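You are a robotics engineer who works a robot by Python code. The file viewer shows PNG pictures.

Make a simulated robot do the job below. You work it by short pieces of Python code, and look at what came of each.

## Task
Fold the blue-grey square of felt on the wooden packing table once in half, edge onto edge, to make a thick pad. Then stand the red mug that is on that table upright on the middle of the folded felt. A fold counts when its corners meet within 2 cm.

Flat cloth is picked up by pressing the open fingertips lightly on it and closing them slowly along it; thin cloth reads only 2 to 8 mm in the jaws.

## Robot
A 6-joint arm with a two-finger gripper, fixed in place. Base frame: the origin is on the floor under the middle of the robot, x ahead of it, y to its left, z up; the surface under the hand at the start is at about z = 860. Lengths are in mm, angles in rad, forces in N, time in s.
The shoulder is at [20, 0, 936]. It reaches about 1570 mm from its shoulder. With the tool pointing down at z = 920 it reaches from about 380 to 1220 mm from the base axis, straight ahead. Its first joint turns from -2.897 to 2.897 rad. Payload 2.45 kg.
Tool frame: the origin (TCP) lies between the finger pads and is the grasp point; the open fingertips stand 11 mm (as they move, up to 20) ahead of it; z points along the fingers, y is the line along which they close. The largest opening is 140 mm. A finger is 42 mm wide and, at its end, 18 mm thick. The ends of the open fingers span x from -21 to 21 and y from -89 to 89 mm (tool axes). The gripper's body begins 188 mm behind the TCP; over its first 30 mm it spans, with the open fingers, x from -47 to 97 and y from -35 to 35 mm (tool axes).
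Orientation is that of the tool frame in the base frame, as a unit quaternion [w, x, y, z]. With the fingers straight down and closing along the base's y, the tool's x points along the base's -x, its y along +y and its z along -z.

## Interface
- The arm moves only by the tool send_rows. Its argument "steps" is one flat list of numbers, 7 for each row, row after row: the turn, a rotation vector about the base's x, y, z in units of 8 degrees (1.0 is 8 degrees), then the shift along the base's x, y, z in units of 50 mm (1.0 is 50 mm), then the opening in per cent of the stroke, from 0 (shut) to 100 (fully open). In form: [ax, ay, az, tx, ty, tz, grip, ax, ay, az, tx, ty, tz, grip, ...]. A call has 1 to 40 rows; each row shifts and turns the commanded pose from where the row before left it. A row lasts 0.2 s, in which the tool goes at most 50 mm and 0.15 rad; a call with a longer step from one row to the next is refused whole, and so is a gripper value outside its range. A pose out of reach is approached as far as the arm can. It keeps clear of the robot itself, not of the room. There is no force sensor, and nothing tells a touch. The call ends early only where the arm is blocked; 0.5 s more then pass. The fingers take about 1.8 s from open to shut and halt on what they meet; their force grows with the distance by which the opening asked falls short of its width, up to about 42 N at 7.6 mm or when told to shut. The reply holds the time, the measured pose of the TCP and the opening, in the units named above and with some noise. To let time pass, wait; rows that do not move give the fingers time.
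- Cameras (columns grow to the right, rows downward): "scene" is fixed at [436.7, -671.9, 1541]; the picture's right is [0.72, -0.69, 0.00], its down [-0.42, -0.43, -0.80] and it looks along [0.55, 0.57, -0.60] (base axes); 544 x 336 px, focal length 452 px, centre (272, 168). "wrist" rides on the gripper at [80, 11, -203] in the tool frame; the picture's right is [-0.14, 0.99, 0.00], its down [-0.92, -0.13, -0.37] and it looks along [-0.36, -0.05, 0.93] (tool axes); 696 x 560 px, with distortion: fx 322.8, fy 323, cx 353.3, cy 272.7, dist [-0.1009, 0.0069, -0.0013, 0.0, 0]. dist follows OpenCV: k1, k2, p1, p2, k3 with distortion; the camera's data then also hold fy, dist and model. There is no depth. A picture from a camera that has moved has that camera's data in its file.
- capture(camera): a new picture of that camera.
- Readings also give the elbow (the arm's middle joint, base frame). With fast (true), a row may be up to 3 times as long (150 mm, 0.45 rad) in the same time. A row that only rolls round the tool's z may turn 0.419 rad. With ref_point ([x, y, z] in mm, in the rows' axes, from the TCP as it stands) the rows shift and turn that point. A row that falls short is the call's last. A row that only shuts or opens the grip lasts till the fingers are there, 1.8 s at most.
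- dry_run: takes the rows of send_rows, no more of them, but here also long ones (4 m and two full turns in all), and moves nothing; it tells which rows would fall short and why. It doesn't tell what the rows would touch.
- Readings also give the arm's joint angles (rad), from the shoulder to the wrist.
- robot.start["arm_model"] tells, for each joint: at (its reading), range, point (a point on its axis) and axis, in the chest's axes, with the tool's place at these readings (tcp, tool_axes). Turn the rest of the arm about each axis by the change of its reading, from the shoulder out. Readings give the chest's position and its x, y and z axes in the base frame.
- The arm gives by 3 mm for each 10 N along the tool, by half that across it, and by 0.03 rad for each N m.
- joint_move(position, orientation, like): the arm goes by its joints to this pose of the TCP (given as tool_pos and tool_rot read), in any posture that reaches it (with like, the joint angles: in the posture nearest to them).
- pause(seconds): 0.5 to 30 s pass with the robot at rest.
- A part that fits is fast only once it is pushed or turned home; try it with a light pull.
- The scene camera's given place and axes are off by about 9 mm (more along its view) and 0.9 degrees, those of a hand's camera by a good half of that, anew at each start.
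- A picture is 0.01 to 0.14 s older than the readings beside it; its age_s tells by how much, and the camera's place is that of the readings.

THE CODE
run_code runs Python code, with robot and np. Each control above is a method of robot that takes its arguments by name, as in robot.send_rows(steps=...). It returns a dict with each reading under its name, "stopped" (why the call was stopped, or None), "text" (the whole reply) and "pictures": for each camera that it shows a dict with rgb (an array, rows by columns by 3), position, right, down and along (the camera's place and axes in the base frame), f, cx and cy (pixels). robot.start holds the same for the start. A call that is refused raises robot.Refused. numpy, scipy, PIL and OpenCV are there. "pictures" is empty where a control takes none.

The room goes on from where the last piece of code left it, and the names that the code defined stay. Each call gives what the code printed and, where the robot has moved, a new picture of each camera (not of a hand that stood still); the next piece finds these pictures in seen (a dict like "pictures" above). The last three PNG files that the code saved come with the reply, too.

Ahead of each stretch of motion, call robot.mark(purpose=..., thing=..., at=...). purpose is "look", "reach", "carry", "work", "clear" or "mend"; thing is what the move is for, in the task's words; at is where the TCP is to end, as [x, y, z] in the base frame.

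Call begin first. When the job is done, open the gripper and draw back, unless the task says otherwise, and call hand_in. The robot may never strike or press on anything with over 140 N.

Request:
begin()

```text
The code runs in /workdir/runs/start0.
t: 0.0
tool_pos: [870.6, 83.5, 1178.6]
tool_rot: [0.0, 0.001, 1.0, -0.001]
width: 140.1
joint angles: [-0.099, 0.382, 0.0, 1.4, 0.0, 1.36, 0.099]
elbow: [324.0, 29.9, 1568.6]
chest position: [0.3, -0.4, 936.2]
chest axes: [[1.0, -0.0004, -0.0001], [0.0004, 1.0, 0.0], [0.0001, 0.0, 1.0]]
at 0 s; pictures: scene, wrist
```

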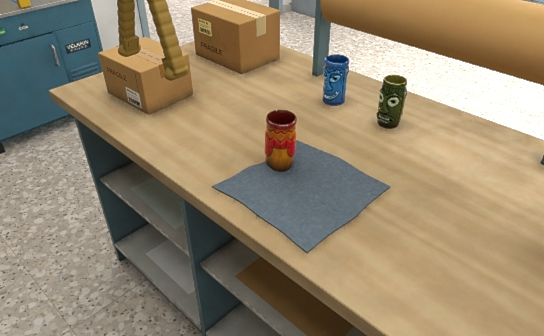

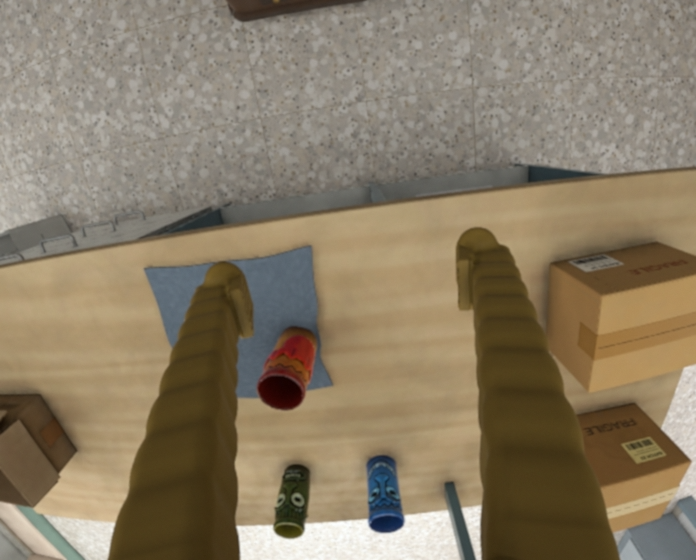

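```python
import numpy as np, cv2
from PIL import Image
s=robot.start
for k,v in s.items():
    if k!='pictures': print(k, v)
for c,p in s['pictures'].items():
    print(c,{k:(v if k!='rgb' else v.shape) for k,v in p.items()})
def big(p,box,name,sc=4):
    im=Image.fromarray(p['rgb']).crop(box); im=im.resize((im.width*sc,im.height*sc),Image.BICUBIC); im.save(name)
big(s['pictures']['scene'],(190,40,430,270),'a.png',4)
big(s['pictures']['wrist'],(120,220,360,430),'b.png',4)
```

```text
stopped None
text t: 0.0
tool_pos: [870.6, 83.5, 1178.6]
tool_rot: [0.0, 0.001, 1.0, -0.001]
width: 140.1
joint angles: [-0.099, 0.382, 0.0, 1.4, 0.0, 1.36, 0.099]
elbow: [324.0, 29.9, 1568.6]
chest position: [0.3, -0.4, 936.2]
chest axes: [[1.0, -0.0004, -0.0001], [0.0004, 1.0, 0.0], [0.0001, 0.0, 1.0]]
t 0.0
tool_pos [870.6, 83.5, 1178.6]
tool_rot [0.0, 0.001, 1.0, -0.001]
width 140.1
joint angles [-0.099, 0.382, 0.0, 1.4, 0.0, 1.36, 0.099]
elbow [324.0, 29.9, 1568.6]
chest position [0.3, -0.4, 936.2]
chest axes [[1.0, -0.0004, -0.0001], [0.0004, 1.0, 0.0], [0.0001, 0.0, 1.0]]
arm_model {'at': [-0.09948, 0.3831, 0.0, 1.39958, 0.0, 1.35909, 0.10001], 'range': [[-2.86234, 2.86234], [-1.46608, 2.05949], [0.0, 0.0], [0.03491, 2.56563], [-2.86234, 2.86234], [-2.00713, 2.00713], [-3.00197, 3.00197]], 'point': [[19.9, 0.0, -216.9], [19.9, 0.0, 0.3], [98.0, 7.8, 195.1], [324.6, 30.4, 631.6], [505.9, 48.4, 641.6], [869.7, 84.8, 563.0], [869.7, 84.8, 493.0]], 'axis': [[0.0001, 0.0, -1.0], [-0.0993, 0.9951, 0.0], [0.0, 0.0, 0.0], [-0.0993, 0.9951, 0.0], [0.9728, 0.0971, -0.2101], [-0.0993, 0.9951, 0.0], [0.0, 0.0, -1.0]], 'slides': [False, False, False, False, False, False, False], 'tcp': [869.7, 84.8, 243.0], 'tool_axes': [[-1.0, 0.0006, 0.0], [0.0006, 1.0, 0.0], [0.0, 0.0, -1.0]]}
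scene {'position': array([ 436.7, -671.9, 1541. ]), 'right': array([ 0.7192, -0.6948,  0.    ]), 'down': array([-0.4198, -0.4346, -0.7968]), 'along': array([ 0.5536,  0.5731, -0.6043]), 'f': 451.9, 'cx': 272.0, 'cy': 168.0, 'age_s': 0.047, 'rgb': (336, 544, 3)}
wrist {'position': array([ 788.9,   94.5, 1382.4]), 'right': array([ 0.1375,  0.9905, -0.    ]), 'down': array([ 0.9204, -0.1277,  0.3695]), 'along': array([ 0.366 , -0.0508, -0.9292]), 'f': 322.8, 'cx': 353.3, 'cy': 272.7, 'fy': 323.0, 'dist': array([-0.1009,  0.0069, -0.0013,  0.    ,  0.    ]), 'model': 'radial', 'age_s': 0.05, 'rgb': (560, 696, 3)}
at 0 s; pictures: a.png, b.png
```

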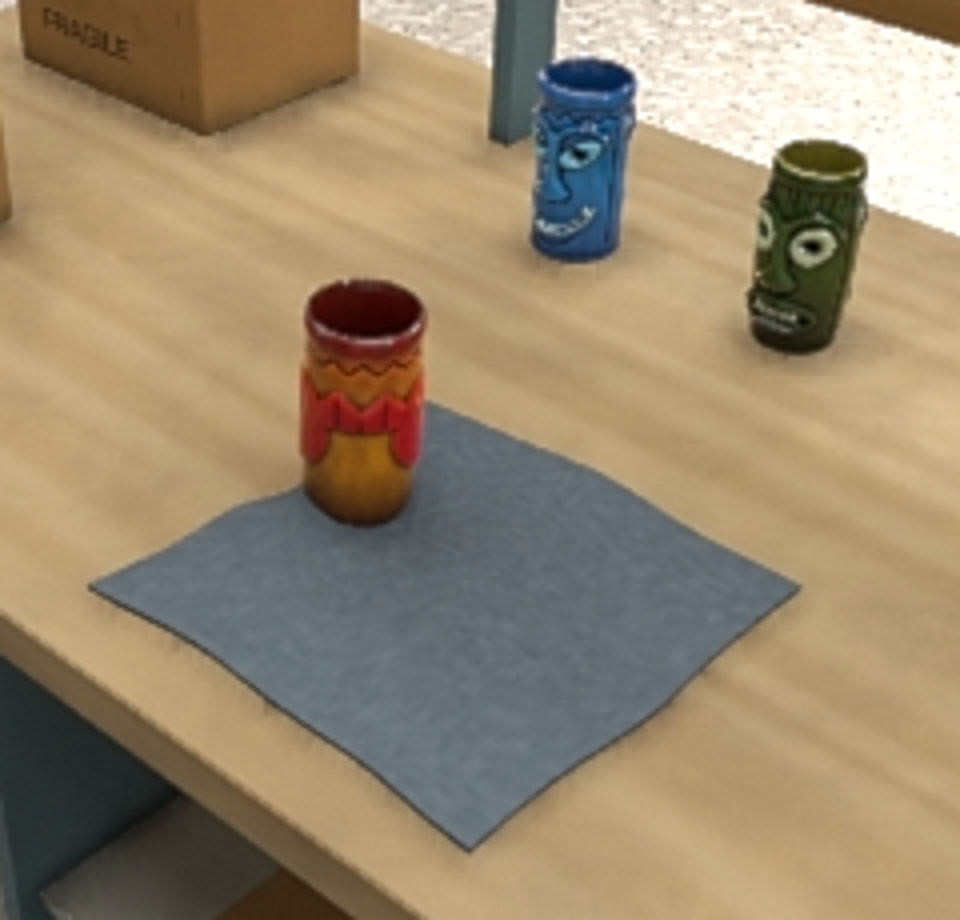

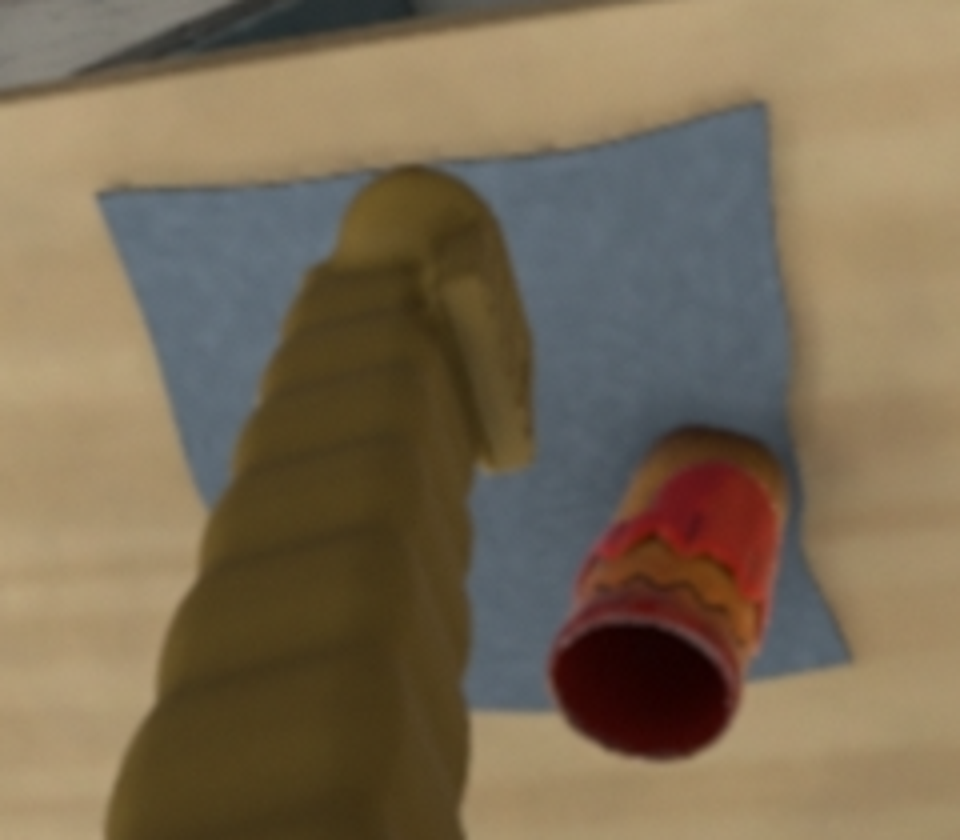

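```python
def ray(p,uv):
    u,v=uv
    if 'dist' in p and p['dist'] is not None:
        K=np.array([[p['f'],0,p['cx']],[0,p.get('fy',p['f']),p['cy']],[0,0,1.]])
        x,y=cv2.undistortPointsIter(np.array([[[u,v]]],float),K,np.array(p['dist'],float),None,None,(3,50,1e-9))[0,0]
    else:
        x,y=(u-p['cx'])/p['f'],(v-p['cy'])/p['f']
    d=np.array(p['along'])+x*np.array(p['right'])+y*np.array(p['down'])
    return np.array(p['position'],float), d/np.linalg.norm(d)
def onz(p,uv,z):
    o,d=ray(p,uv); return o+d*(z-o[2])/d[2]
def proj(p,P):
    P=np.atleast_2d(np.array(P,float))-np.array(p['position'])
    c=np.stack([P@p['right'],P@p['down'],P@p['along']],1)
    K=np.array([[p['f'],0,p['cx']],[0,p.get('fy',p['f']),p['cy']],[0,0,1.]])
    d=np.array(p['dist'],float) if 'dist' in p else np.zeros(5)
    return cv2.projectPoints(c,np.zeros(3),np.zeros(3),K,d)[0][:,0]
def tri(obs):
    A=np.zeros((3,3));b=np.zeros(3);R=[]
    for p,uv in obs:
        o,d=ray(p,uv);M=np.eye(3)-np.outer(d,d);A+=M;b+=M@o;R.append((o,M))
    X=np.linalg.solve(A,b);return X,[np.linalg.norm(M@(X-o)) for o,M in R]
np.set_printoptions(precision=1,suppress=True)
S0=s['pictures']['scene'];W0=s['pictures']['wrist']
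fs=lambda x,y:(190+x/4-.5,40+y/4-.5)
fw=lambda x,y:(120+x/4-.5,220+y/4-.5)
print('near-left',tri([(S0,fs(89,587)),(W0,fw(766,101))]))
print('near-right',tri([(S0,fs(469,851)),(W0,fw(97,194))]))
print('rim',tri([(S0,fs(366,314)),(W0,fw(645,683))]))
for z in (860,):
    for n,uv in dict(NL=fs(89,587),NR=fs(469,851),FR=fs(802,587),mugbase=fs(358,490)).items(): print('S',n,onz(S0,uv,z))
    for n,uv in dict(NL=fw(766,101),NR=fw(97,194),FL=fw(852,660),mugbase=fw(715,475)).items(): print('W',n,onz(W0,uv,z))
print('blue rim',tri([(S0,fs(588,78)),(W0,(386,522))]))
print('green rim',tri([(S0,fs(821,160)),(W0,(289,529))]))
for uv in [(0,265),(200,227),(400,199),(600,176)]: print('edge',onz(W0,uv,860))
for uv in [(548,345),(590,391)]: print('box',onz(W0,uv,860))
for uv in [(107,93),(148,114),(192,96)]: print('boxS',onz(S0,uv,860))
```

```text
near-left (array([916.7,   9.7, 871.7]), [np.float64(14.870822395890576), np.float64(14.87082239589089)])
near-right (array([ 916.6, -286.7,  879.7]), [np.float64(11.86439422028753), np.float64(11.864394220287393)])
rim (array([1080.2,  -48.4, 1019.2]), [np.float64(14.641909301028985), np.float64(14.641909301029264)])
S NL [908.3  21.6 860. ]
S NR [ 916.7 -275.1  860. ]
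S FR [1211.8 -271.6  860. ]
S mugbase [1090.9  -20.3  860. ]
W NL [934.6   2.2 860. ]
W NR [ 933.7 -309.3  860. ]
W FL [1233.3  -10.3  860. ]
W mugbase [1113.7  -56.8  860. ]
blue rim (array([1411.5,   67.5, 1027.4]), [np.float64(14.686987149559547), np.float64(14.686987149559588)])
green rim (array([1423.4, -118.1, 1023.9]), [np.float64(13.276681461424298), np.float64(13.276681461424477)])
edge [ 881.3 -639.8  860. ]
edge [ 877.  -179.2  860. ]
edge [878.9 157.8 860. ]
edge [880.  497.1 860. ]
box [1203.9  432.3  860. ]
box [1350.6  551.7  860. ]
boxS [957.  624.9 860. ]
boxS [980.4 419.2 860. ]
boxS [1140.3  420.   860. ]
at 0 s; pictures: none, as the robot has not moved
```

```python
from scipy.spatial.transform import Rotation as Rot, Slerp
from scipy.interpolate import CubicSpline, PchipInterpolator
R0=Rot.from_matrix(np.array([[-1,0,0],[0,1,0],[0,0,-1.]]))
def q2R(q): return Rot.from_quat([q[1],q[2],q[3],q[0]])
cmd=dict(p=np.array([870.3,84.0,1178.9]),R=R0,g=100.)
LOG=[]
def rows_of(poses,start=None):
    c=dict(cmd if start is None else start); out=[]
    for p,R,g in poses:
        rv=(R*c['R'].inv()).as_rotvec(); d=np.array(p,float)-c['p']
        out+=list(np.degrees(rv)/8)+list(d/50)+[float(g)]
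        c=dict(p=np.array(p,float),R=R,g=float(g))
    return [float(x) for x in out],c
def send(poses):
    global cmd,last
    st,c=rows_of(poses)
    r=robot.send_rows(steps=st); cmd=c; last=r
    print('t',r['t'],'pos',r['tool_pos'],'cmd',c['p'],'rot err deg',np.degrees((q2R(r['tool_rot'])*c['R'].inv()).as_rotvec()),'w',r['width'],'stopped',r['stopped'])
    LOG.append(r); return r
def dry(poses):
    st,c=rows_of(poses); r=robot.dry_run(steps=st); print(r['text']); return r
def ease(n):
    t=np.arange(1,n+1)/n; return (1-np.cos(np.pi*t))/2
def line(p,R=None,g=None,vmax=40,wmax=0.12,n=None,start=None):
    c=cmd if start is None else start
    R=c['R'] if R is None else R; g=c['g'] if g is None else g; p=np.array(p,float)
    rv=(R*c['R'].inv()).as_rotvec()
    if n is None: n=max(2,int(np.ceil(np.pi/2*max(np.linalg.norm(p-c['p'])/vmax,np.linalg.norm(rv)/wmax))))
    return [(c['p']+(p-c['p'])*u,Rot.from_rotvec(rv*u)*c['R'],c['g']+(g-c['g'])*u) for u in ease(n)]
def endof(poses): p,R,g=poses[-1]; return dict(p=np.array(p,float),R=R,g=g)
robot.mark(purpose='reach',thing='red mug',at=[1098,-53,990])
r=send(line([1095,-52,1090]))
print(r.keys(), r['pictures'].keys())
```

```text
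t 2.8 pos [1094.8, -51.9, 1088.7] cmd [1095.  -52. 1090.] rot err deg [-0.1  0.1 -0.1] w 140.1 stopped None
dict_keys(['stopped', 'text', 't', 'tool_pos', 'tool_rot', 'width', 'joint angles', 'elbow', "joints allow a turn about the tool's z of", 'chest position', 'chest axes', 'pictures']) dict_keys([])
at 3 s; pictures: scene, wrist
```

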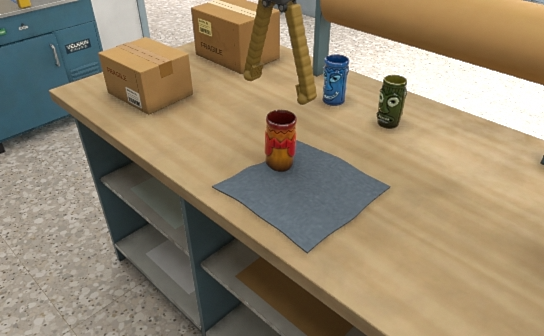

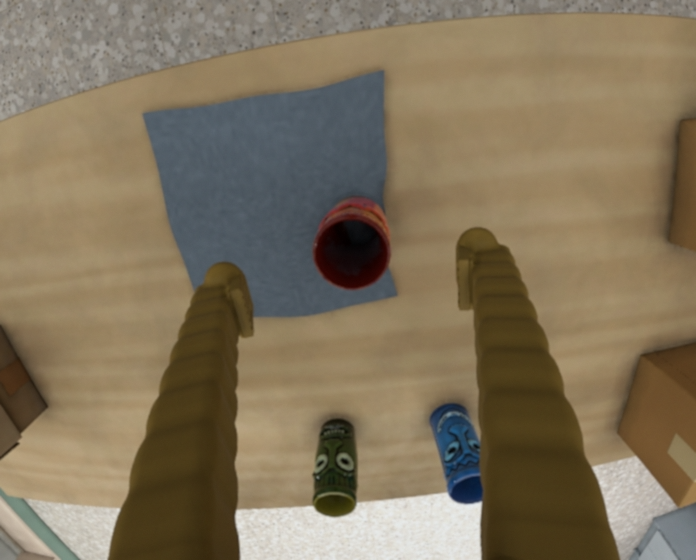

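```python
S1=seen['scene'];W1=seen['wrist']
print({k:v for k,v in W1.items() if k!='rgb'})
print(last['text'])
big(W1,(130,55,420,330),'a.png',4)
big(S1,(220,0,340,180),'b.png',6)
def avg(cam,n=6):
    ps=[robot.capture(camera=cam)['pictures'][cam] for i in range(n)]
    p=dict(ps[0]); p['rgb']=np.mean([q['rgb'] for q in ps],0).round().astype(np.uint8)
    for k in ('position','right','down','along'): p[k]=np.mean([q[k] for q in ps],0)
    return p
```

```text
{'position': array([1013.3,  -41.4, 1294.9]), 'right': array([ 0.1,  1. , -0. ]), 'down': array([ 0.9, -0.1,  0.4]), 'along': array([ 0.4, -0.1, -0.9]), 'f': 322.8, 'cx': 353.3, 'cy': 272.7, 'fy': 323.0, 'dist': array([-0.1,  0. , -0. ,  0. ,  0. ]), 'model': 'radial', 'age_s': 0.044}
t: 2.8
tool_pos: [1094.8, -51.9, 1088.7]
tool_rot: [-0.001, 0.001, 1.0, -0.001]
width: 140.1
joint angles: [0.049, 0.771, 0.0, 0.874, 0.0, 1.497, -0.047]
elbow: [541.6, -23.6, 1404.0]
joints allow a turn about the tool's z of: [2.967, -2.967]
chest position: [0.4, -0.4, 936.2]
chest axes: [[1.0, -0.0004, -0.0001], [0.0004, 1.0, 0.0], [0.0001, 0.0, 1.0]]
at 3 s; pictures: a.png, b.png
```

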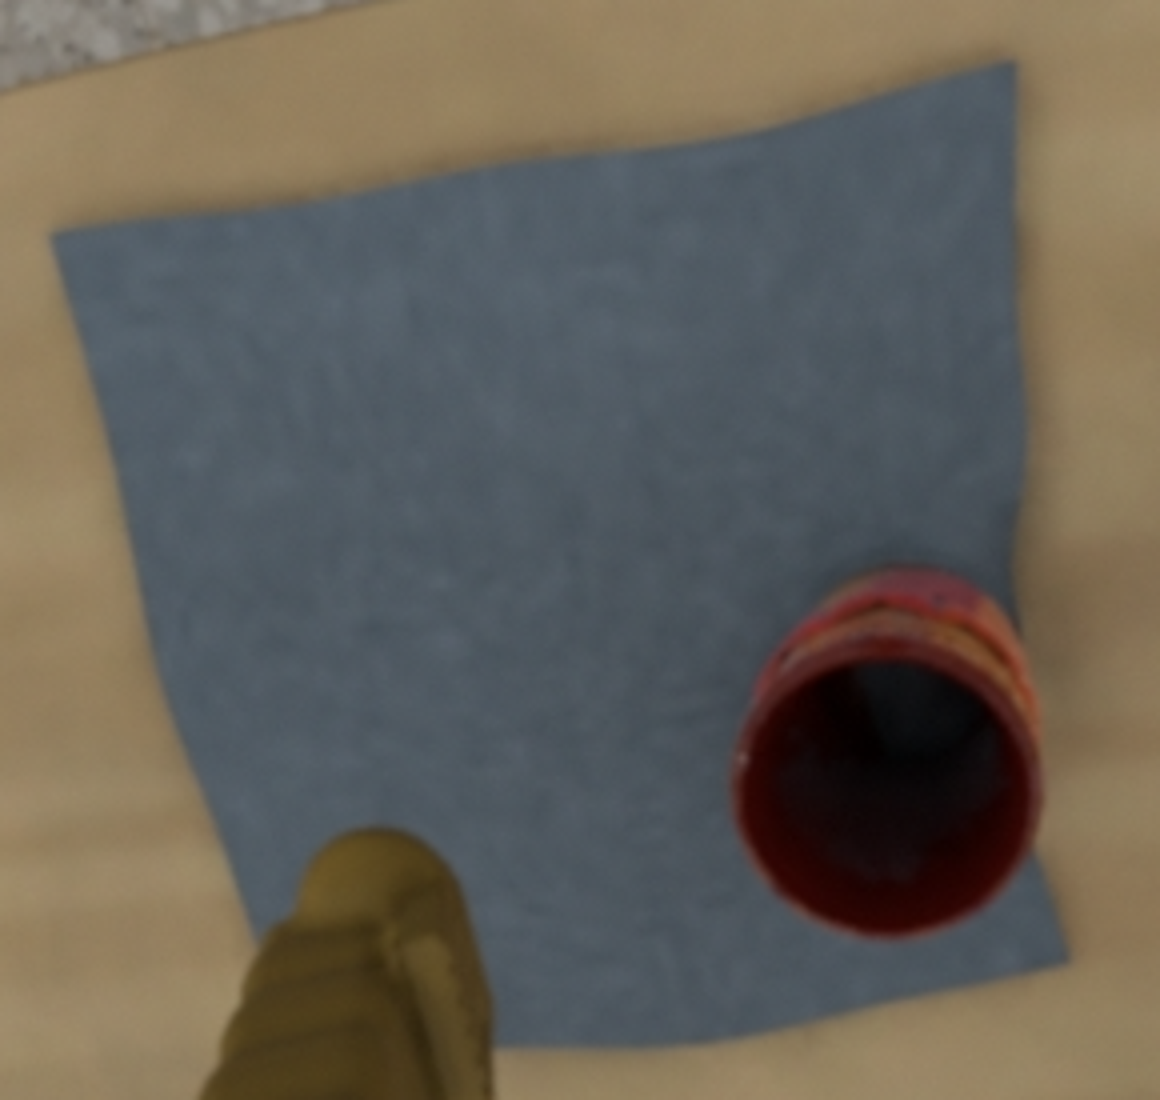

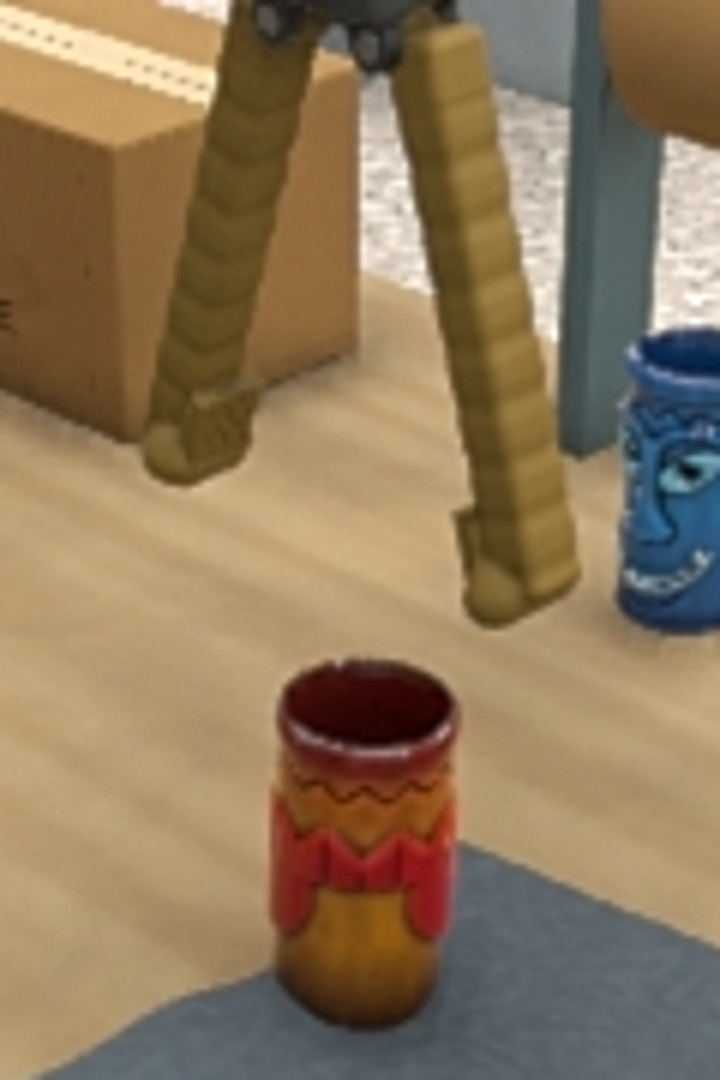

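```python
f1=lambda x,y:(130+x/4-.5,55+y/4-.5)
print('NL',tri([(W0,fw(766,101)),(W1,f1(1016,60))]))
print('NR',tri([(W0,fw(97,194)),(W1,f1(52,235))]))
print('FL',tri([(W0,fw(852,660)),(W1,f1(1069,962))]))
print('rim',tri([(W0,fw(645,683)),(W1,f1(888,787))]))
print('green',tri([(W0,(289,529)),(W1,(334,504))]))
# rim circle fit
from scipy.optimize import least_squares
rim0=[fw(*a) for a in [(548,672),(575,622),(620,607),(690,625),(740,695),(718,742),(665,759),(590,735)]]
rim1=[f1(*a) for a in [(731,785),(780,680),(885,634),(990,675),(1044,790),(1000,895),(888,939),(780,900)]]
def res(x):
    out=[]
    for p,pts in((W0,rim0),(W1,rim1)):
        for uv in pts: out.append(np.linalg.norm(onz(p,uv,x[2])[:2]-x[:2])-x[3])
    return out
o=least_squares(res,[1100,-55,1000,35]);print(o.x,np.array(o.fun))
for z in (860,865,870):
  print(z,[onz(W1,f1(*a),z) for a in [(1016,60),(52,235),(1069,962)]])
```

```text
NL (array([931.1,   4.9, 873.4]), [np.float64(0.3936420188963427), np.float64(0.3936420188961928)])
NR (array([ 929.7, -296.6,  874.9]), [np.float64(0.9373090010713997), np.float64(0.9373090010716079)])
FL (array([1219.1,   -6.9,  876.8]), [np.float64(0.017862622383047973), np.float64(0.017862622383177918)])
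rim (array([1100.7,  -55.3, 1017.6]), [np.float64(0.15938719593836795), np.float64(0.15938719593862988)])
green (array([1472. , -132.4, 1012.4]), [np.float64(0.3134051437550965), np.float64(0.3134051437552041)])
[1102.6  -55.9 1016.8   35.6] [ 0.3  1.1  0.8 -1.6 -1.   0.8  0.4 -1.7 -0.5 -0.6  0.7 -0.   0.1  0.6
  0.3  0.3]
860 [array([928.7,   6.7, 860. ]), array([ 927.1, -304.6,  860. ]), array([1227.3,   -5.6,  860. ])]
865 [array([929.7,   6.2, 865. ]), array([ 928.1, -301.5,  865. ]), array([1224.8,   -6. ,  865. ])]
870 [array([930.6,   5.6, 870. ]), array([ 929.1, -298.5,  870. ]), array([1222.4,   -6.4,  870. ])]
at 3 s; pictures: none, as the robot has not moved
```

```python
robot.mark(purpose='reach',thing='red mug',at=[1102,-56,985])
P=line([1102,-56,985],g=75,vmax=30)
P+=[(P[-1][0],R0,42)]
r=send(P)
```

```text
t 5.6 pos [1100.8, -55.8, 985.7] cmd [1102.  -56.  985.] rot err deg [ 0.  -0.1  0. ] w 75.2 stopped None
at 6 s; pictures: scene, wrist
```

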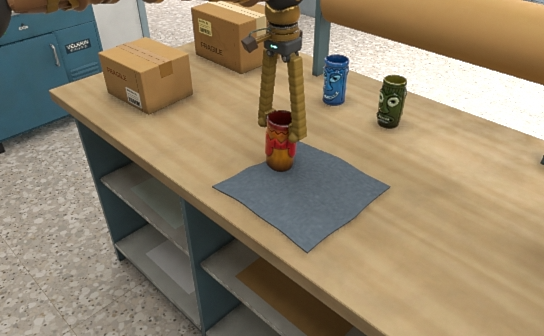

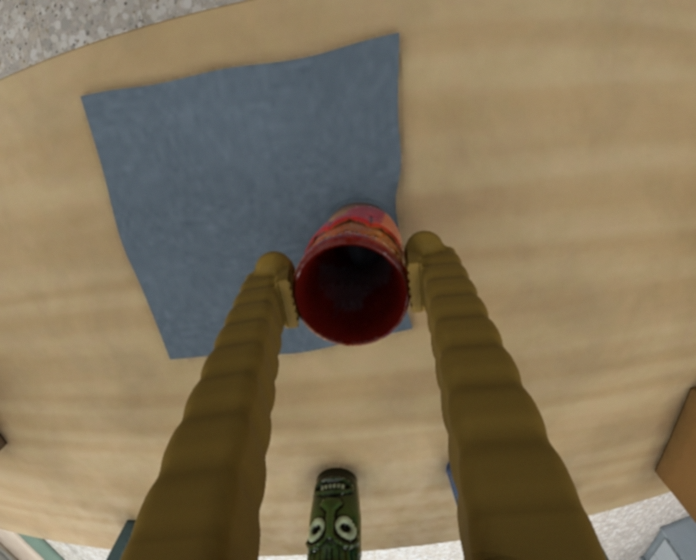

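```python
S2=seen['scene'];W2=seen['wrist']
big(W2,(230,180,470,380),'a.png',4)
big(S2,(230,60,330,190),'b.png',7)
def corner(p,uv,win=6):
    g=cv2.cvtColor(p['rgb'],cv2.COLOR_RGB2LAB)[:,:,2].astype(np.float32)
    return cv2.cornerSubPix(g,np.array([[uv]],np.float32),(win,win),(-1,-1),(3,50,1e-3))[0,0]
for n,o in dict(NL=[(W0,fw(766,101)),(W1,f1(1016,60)),(W2,(399,33))],NR=[(W0,fw(97,194)),(W1,f1(52,235)),(W2,(82,96))],FL=[(W0,fw(852,660)),(W1,f1(1069,962)),(W2,(412,328))]).items():
    print(n,tri(o))
print('FR',onz(W2,(170,359),870))
```

```text
NL (array([931.5,   5.9, 874. ]), [np.float64(1.4793607436720564), np.float64(0.7449128275944128), np.float64(2.180920434350751)])
NR (array([ 929.5, -295.9,  873.3]), [np.float64(2.4222910601776095), np.float64(0.609766107620896), np.float64(2.9610630457528404)])
FL (array([1216.9,   -6.1,  879.9]), [np.float64(0.42769013016994833), np.float64(1.2887159574112563), np.float64(1.4370226334792962)])
FR [1228.8 -303.   870. ]
at 6 s; pictures: a.png, b.png
```

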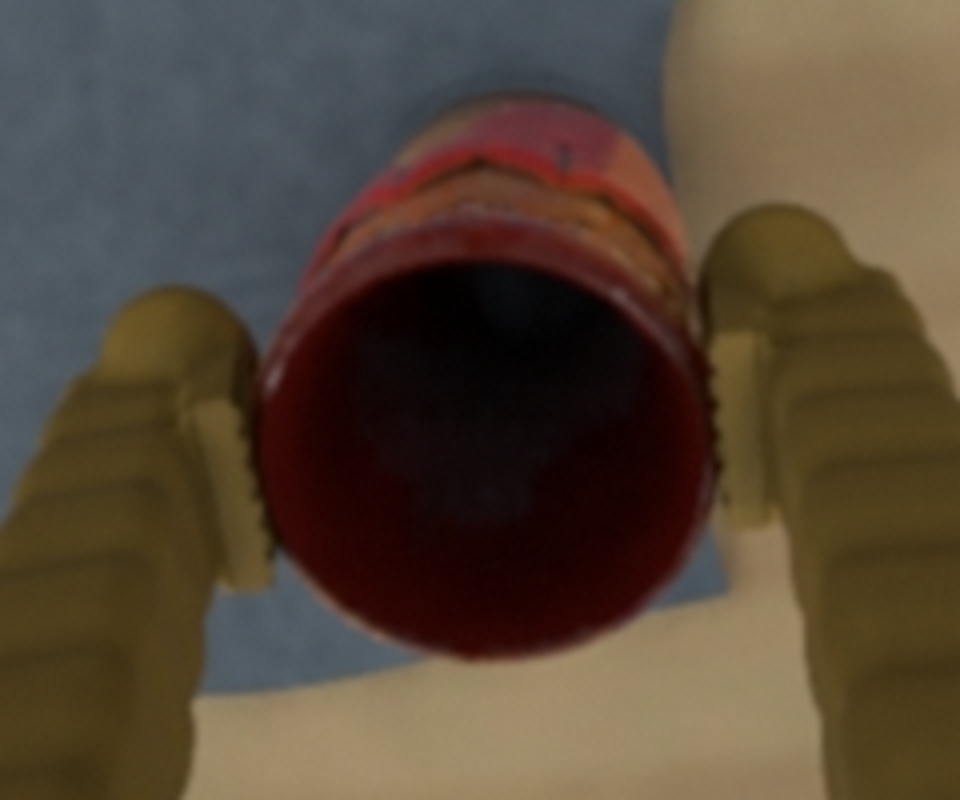

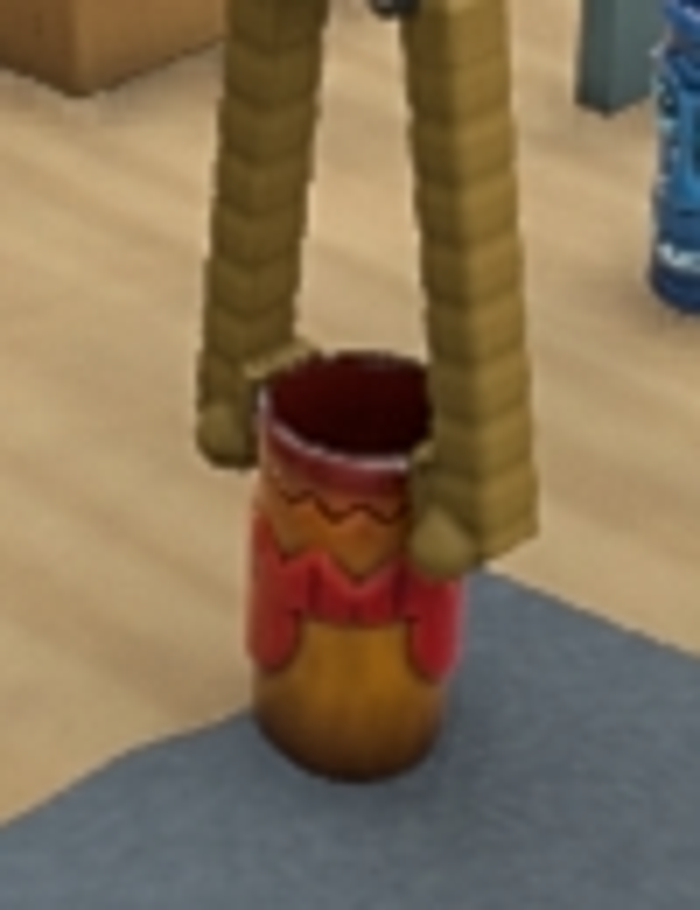

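```python
def bez(ctrl,n,R=None,g=None,start=None,uR=None,ug=None):
    c=cmd if start is None else start
    C=np.array([c['p']]+[np.array(x,float) for x in ctrl]); from math import comb
    m=len(C)-1; t=np.linspace(0,1,600)
    X=sum(comb(m,i)*((1-t)**(m-i)*t**i)[:,None]*C[i] for i in range(m+1))
    L=np.r_[0,np.cumsum(np.linalg.norm(np.diff(X,axis=0),axis=1))]
    R=c['R'] if R is None else R; g=c['g'] if g is None else g
    rv=(R*c['R'].inv()).as_rotvec(); out=[]
    for u in ease(n):
        p=np.array([np.interp(u*L[-1],L,X[:,k]) for k in range(3)])
        a=u if uR is None else uR(u); b=u if ug is None else ug(u)
        out.append((p,Rot.from_rotvec(rv*a)*c['R'],c['g']+(g-c['g'])*b))
    return out
robot.mark(purpose='carry',thing='red mug',at=[1085,140,982])
P=bez([[1102,-56,1050],[1085,140,1050],[1085,140,982]],15)
r=send(P)
```

```text
t 8.9 pos [1085.8, 139.4, 981.4] cmd [1085.  140.  982.] rot err deg [-0.1  0.  -0.1] w 58.5 stopped None
at 9 s; pictures: scene, wrist
```

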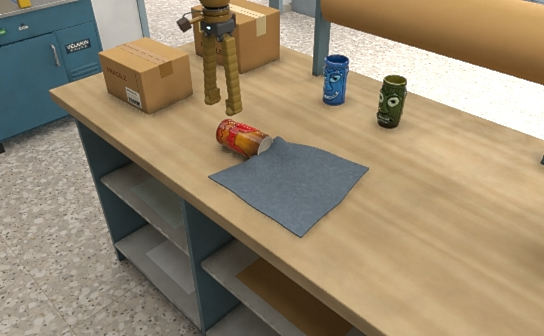

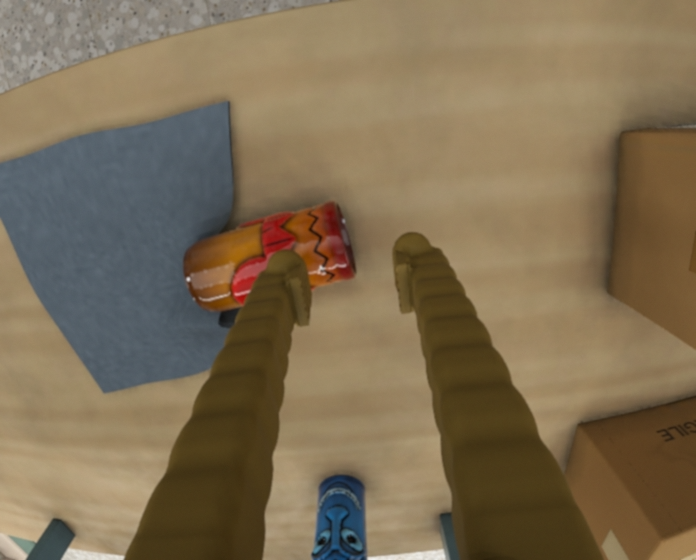

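```python
S3=avg('scene');W3=avg('wrist')
big(W3,(160,170,440,360),'a.png',4)
big(S3,(185,60,385,245),'b.png',5)
print(robot.pause(seconds=1)['text'])
W3b=avg('wrist')
print(np.abs(W3b['rgb'].astype(int)-W3['rgb']).max(), np.abs(W3b['rgb'].astype(int)-W3['rgb'])[190:320,180:360].mean())
big(W3b,(160,170,440,360),'c.png',4)
```

```text
t: 9.9
tool_pos: [1085.7, 139.4, 981.6]
tool_rot: [0.0, 0.001, 1.0, -0.001]
width: 58.5
joint angles: [-0.131, 0.787, 0.0, 1.042, 0.0, 1.312, 0.131]
elbow: [545.2, 69.0, 1396.4]
chest position: [0.4, -0.4, 936.2]
chest axes: [[1.0, -0.0004, -0.0002], [0.0004, 1.0, 0.0], [0.0002, 0.0, 1.0]]
47 5.603903133903134
at 10 s; pictures: scene, wrist, a.png, b.png, c.png
```

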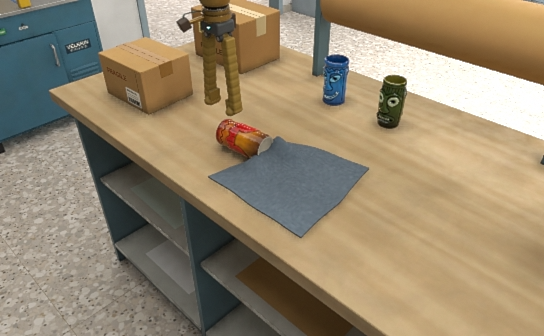

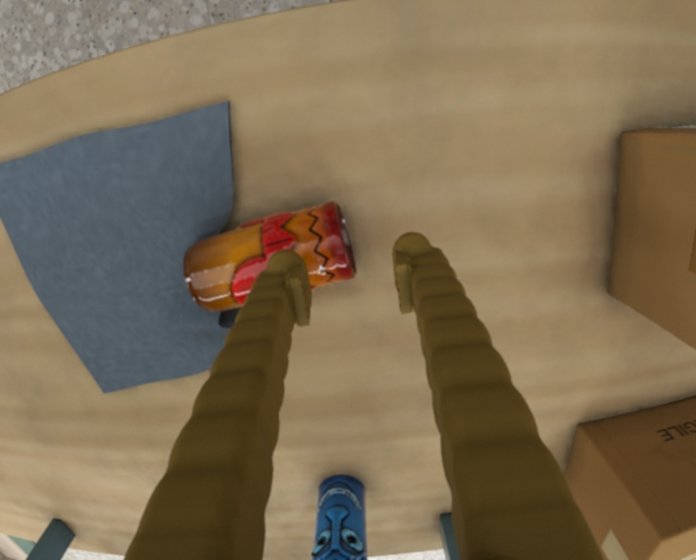

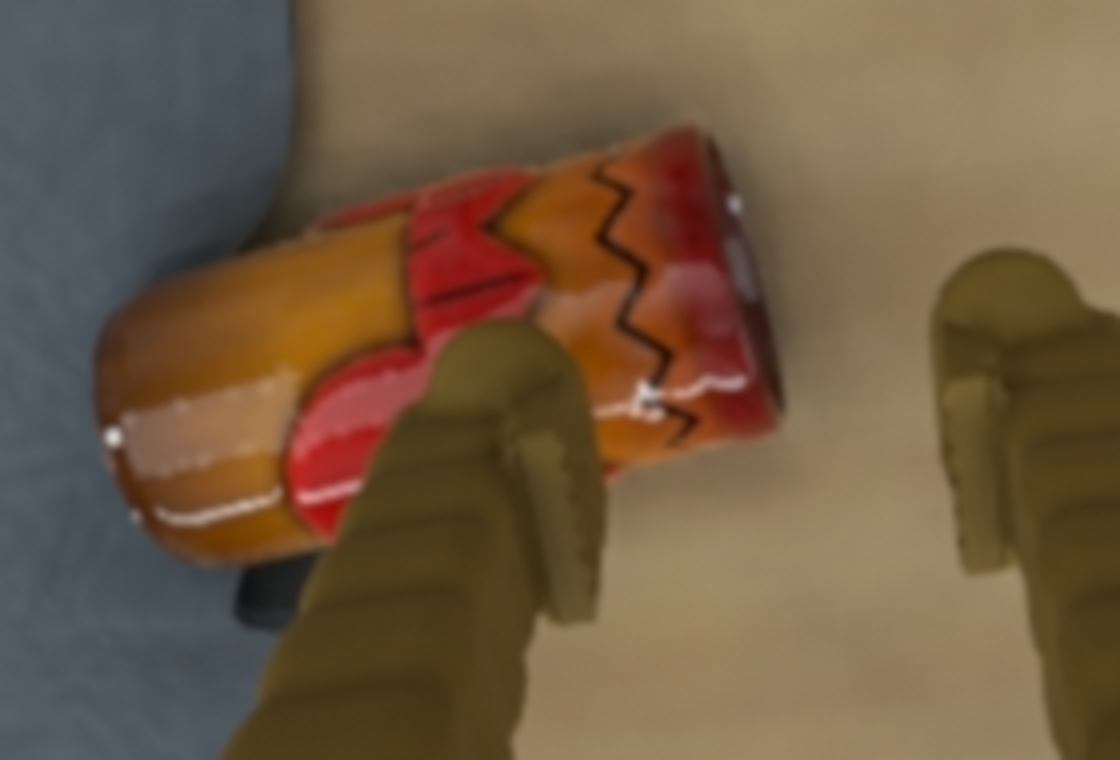

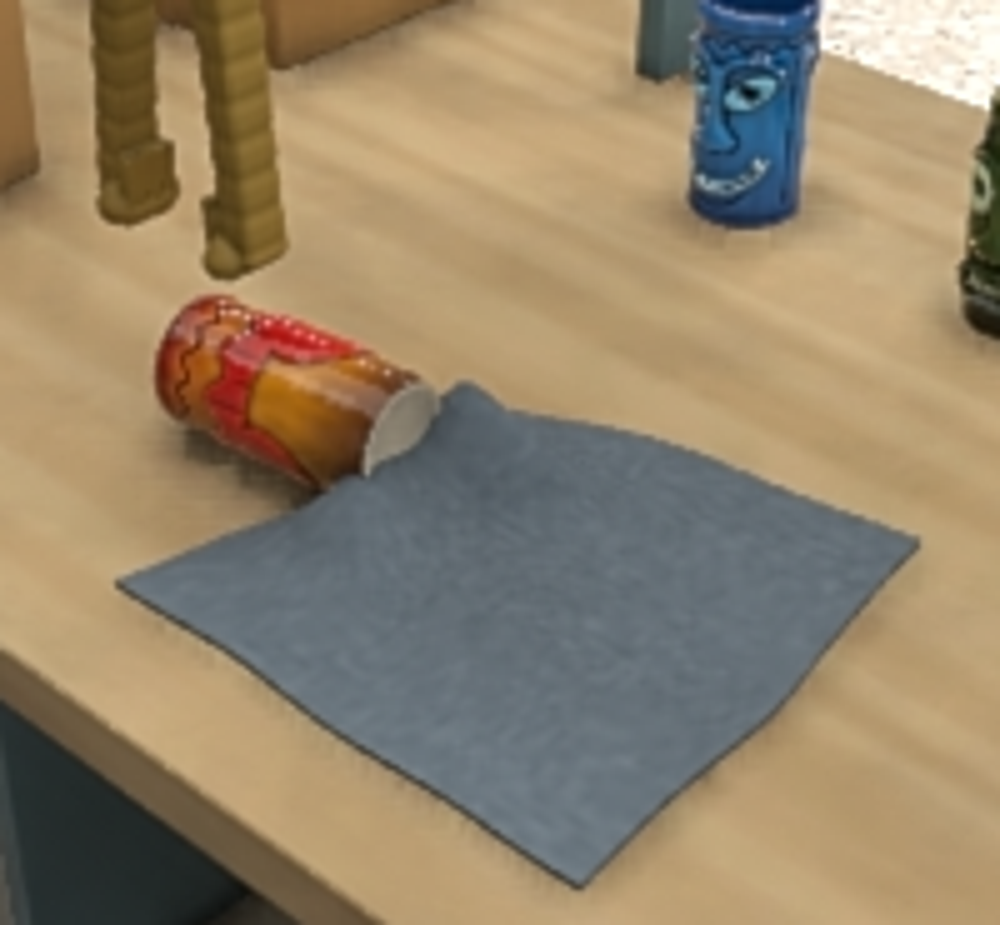

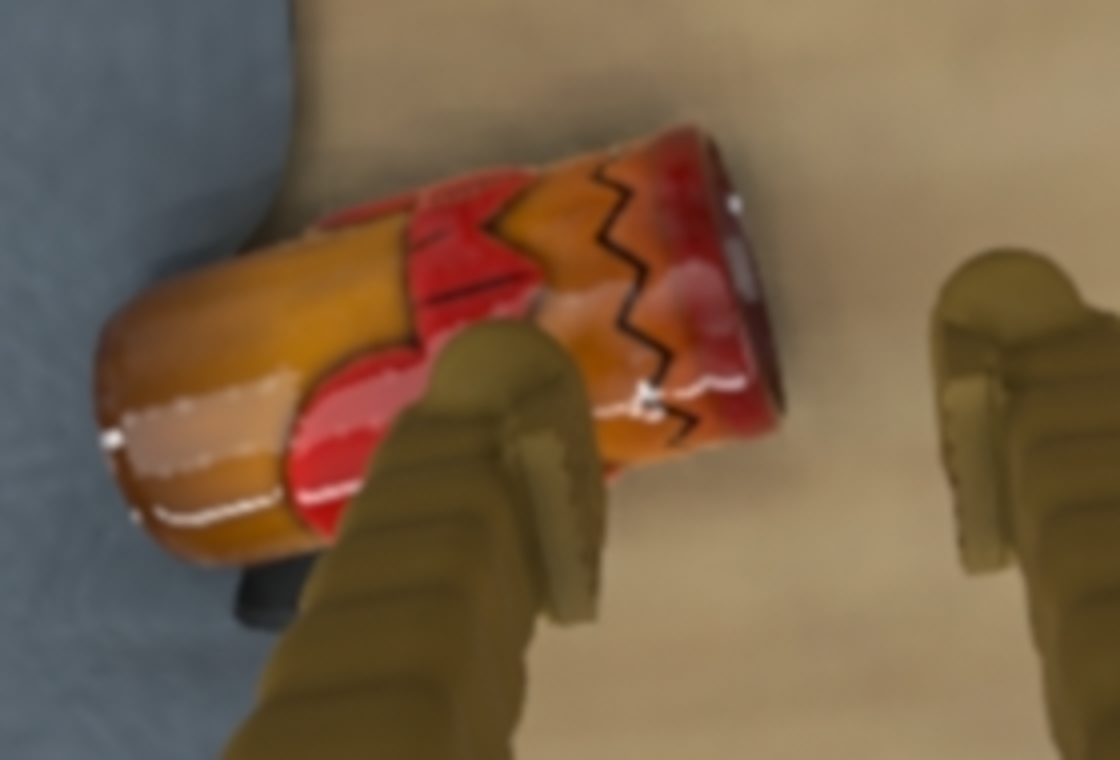

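```python
def enh(p,box,sc,gam=0.6):
    a=p['rgb'][box[1]:box[3],box[0]:box[2]].astype(float)/255
    im=Image.fromarray((a**gam*255).astype(np.uint8)); return im.resize((im.width*sc,im.height*sc),Image.BICUBIC)
def mosaic(ims,name,cols):
    w=max(i.width for i in ims);h=max(i.height for i in ims);rows=-(-len(ims)//cols)
    M=Image.new('RGB',(w*cols,h*rows))
    for k,i in enumerate(ims): M.paste(i,(k%cols*w,k//cols*h))
    M.save(name)
S3=avg('scene',12);W3=avg('wrist',12)
mosaic([enh(W1,(305,195,405,295),6,0.45),enh(W2,(295,225,415,345),5,0.45),enh(S3,(225,115,300,190),8,0.8),enh(W3,(160,210,280,345),4,0.6)],'a.png',2)
mosaic([enh(S0,(105,35,205,90),6,.8),enh(S1,(230,55,330,110),6,.8),enh(S2,(235,100,335,155),6,.8),enh(S3,(175,75,275,130),6,.8)],'b.png',2)
mosaic([enh(W1,(190,245,270,345),5,.7),enh(W1,(440,215,520,315),5,.7),enh(W3,(250,235,330,335),5,.7),enh(W3,(375,220,455,320),5,.7)],'c.png',2)
```

```text
at 10 s; pictures: a.png, b.png, c.png
```

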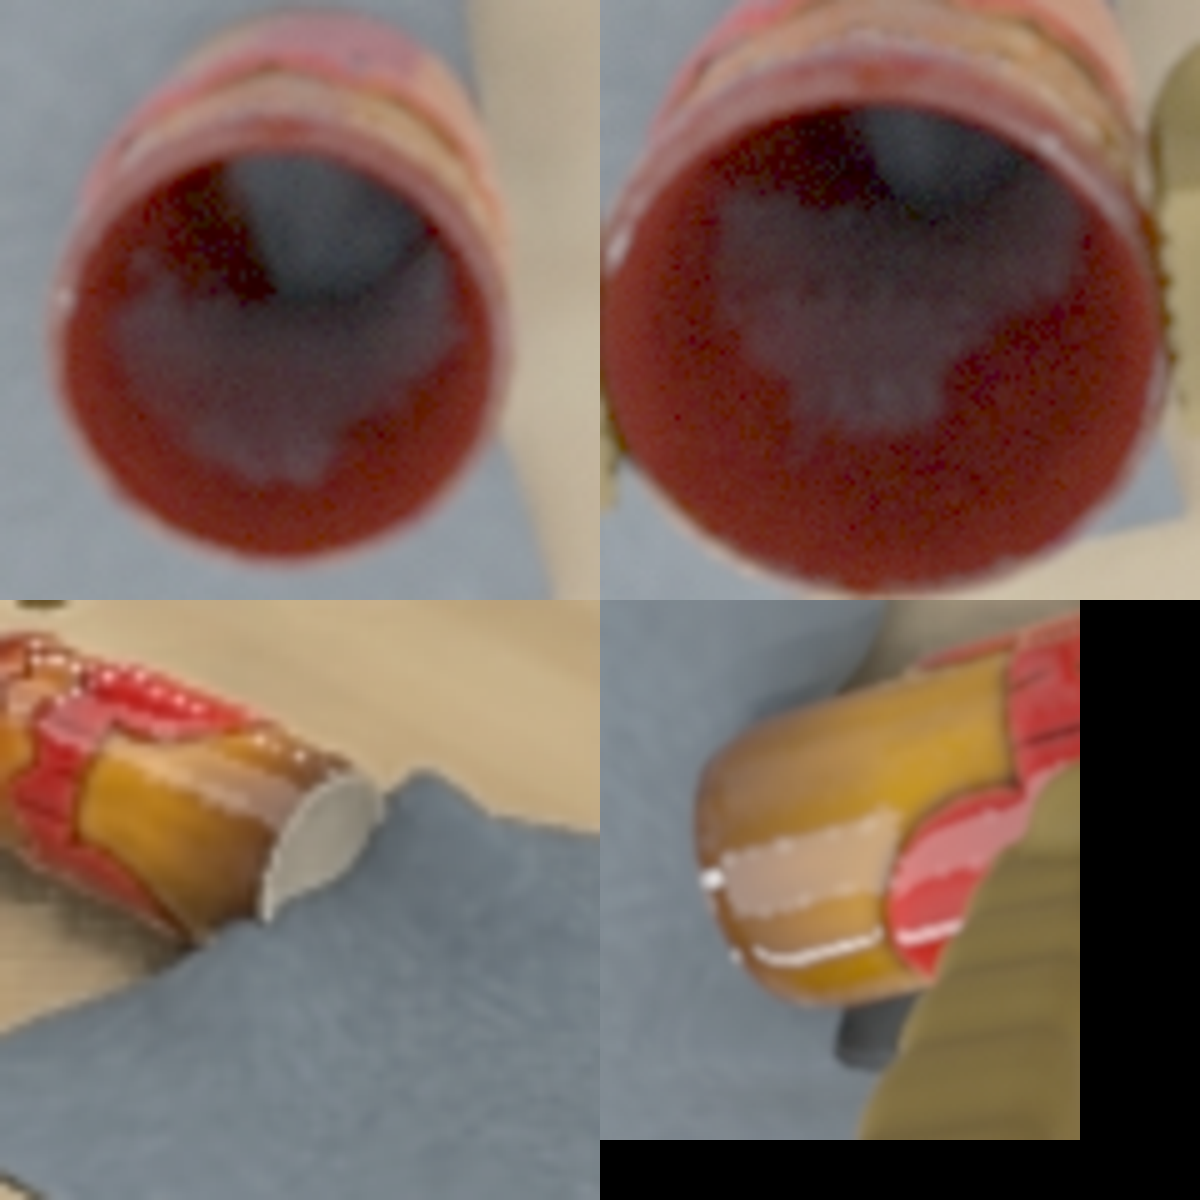

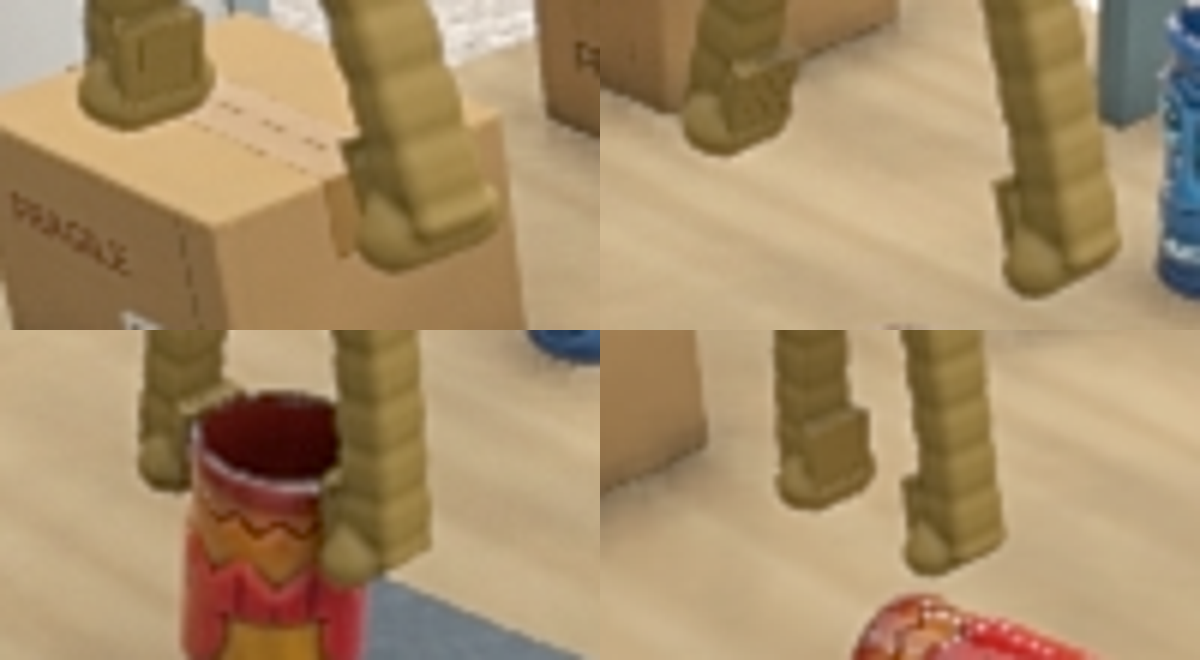

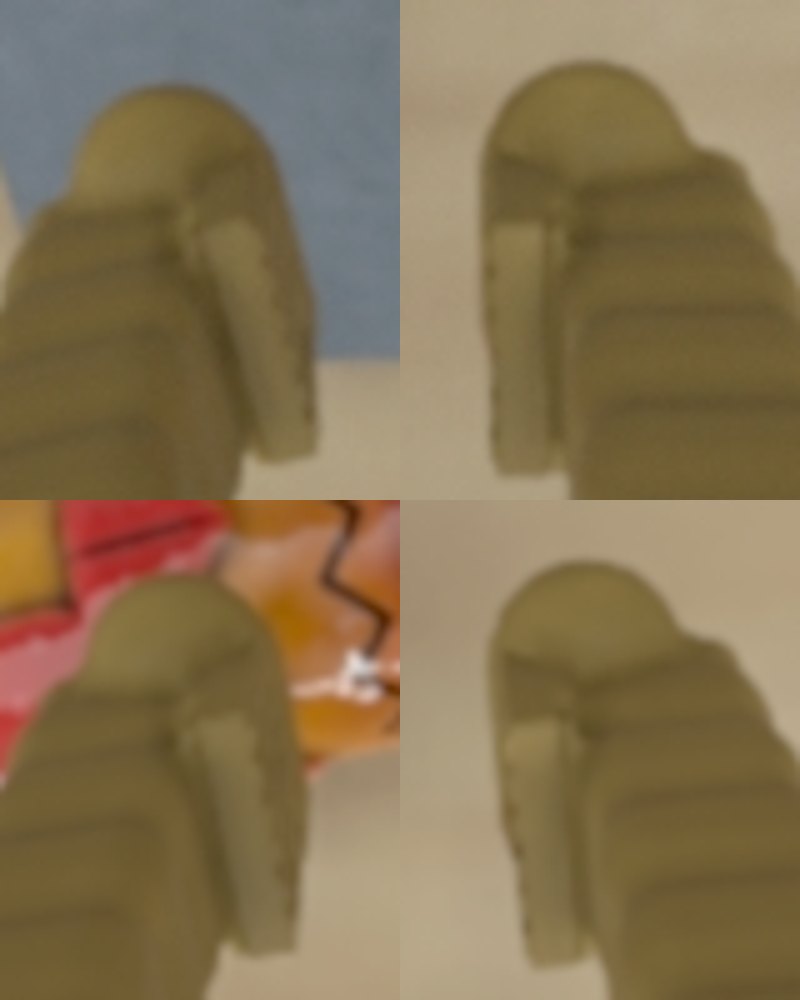

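```python
enh(S3,(40,0,340,130),4,.9).save('a.png')
enh(W0,(430,150,696,560),3,.8).save('b.png')
mosaic([enh(W1,(596,100,696,460),3,.8),enh(W3,(560,100,696,480),3,.8)],'c.png',2)
```

```text
at 10 s; pictures: a.png, b.png, c.png
```

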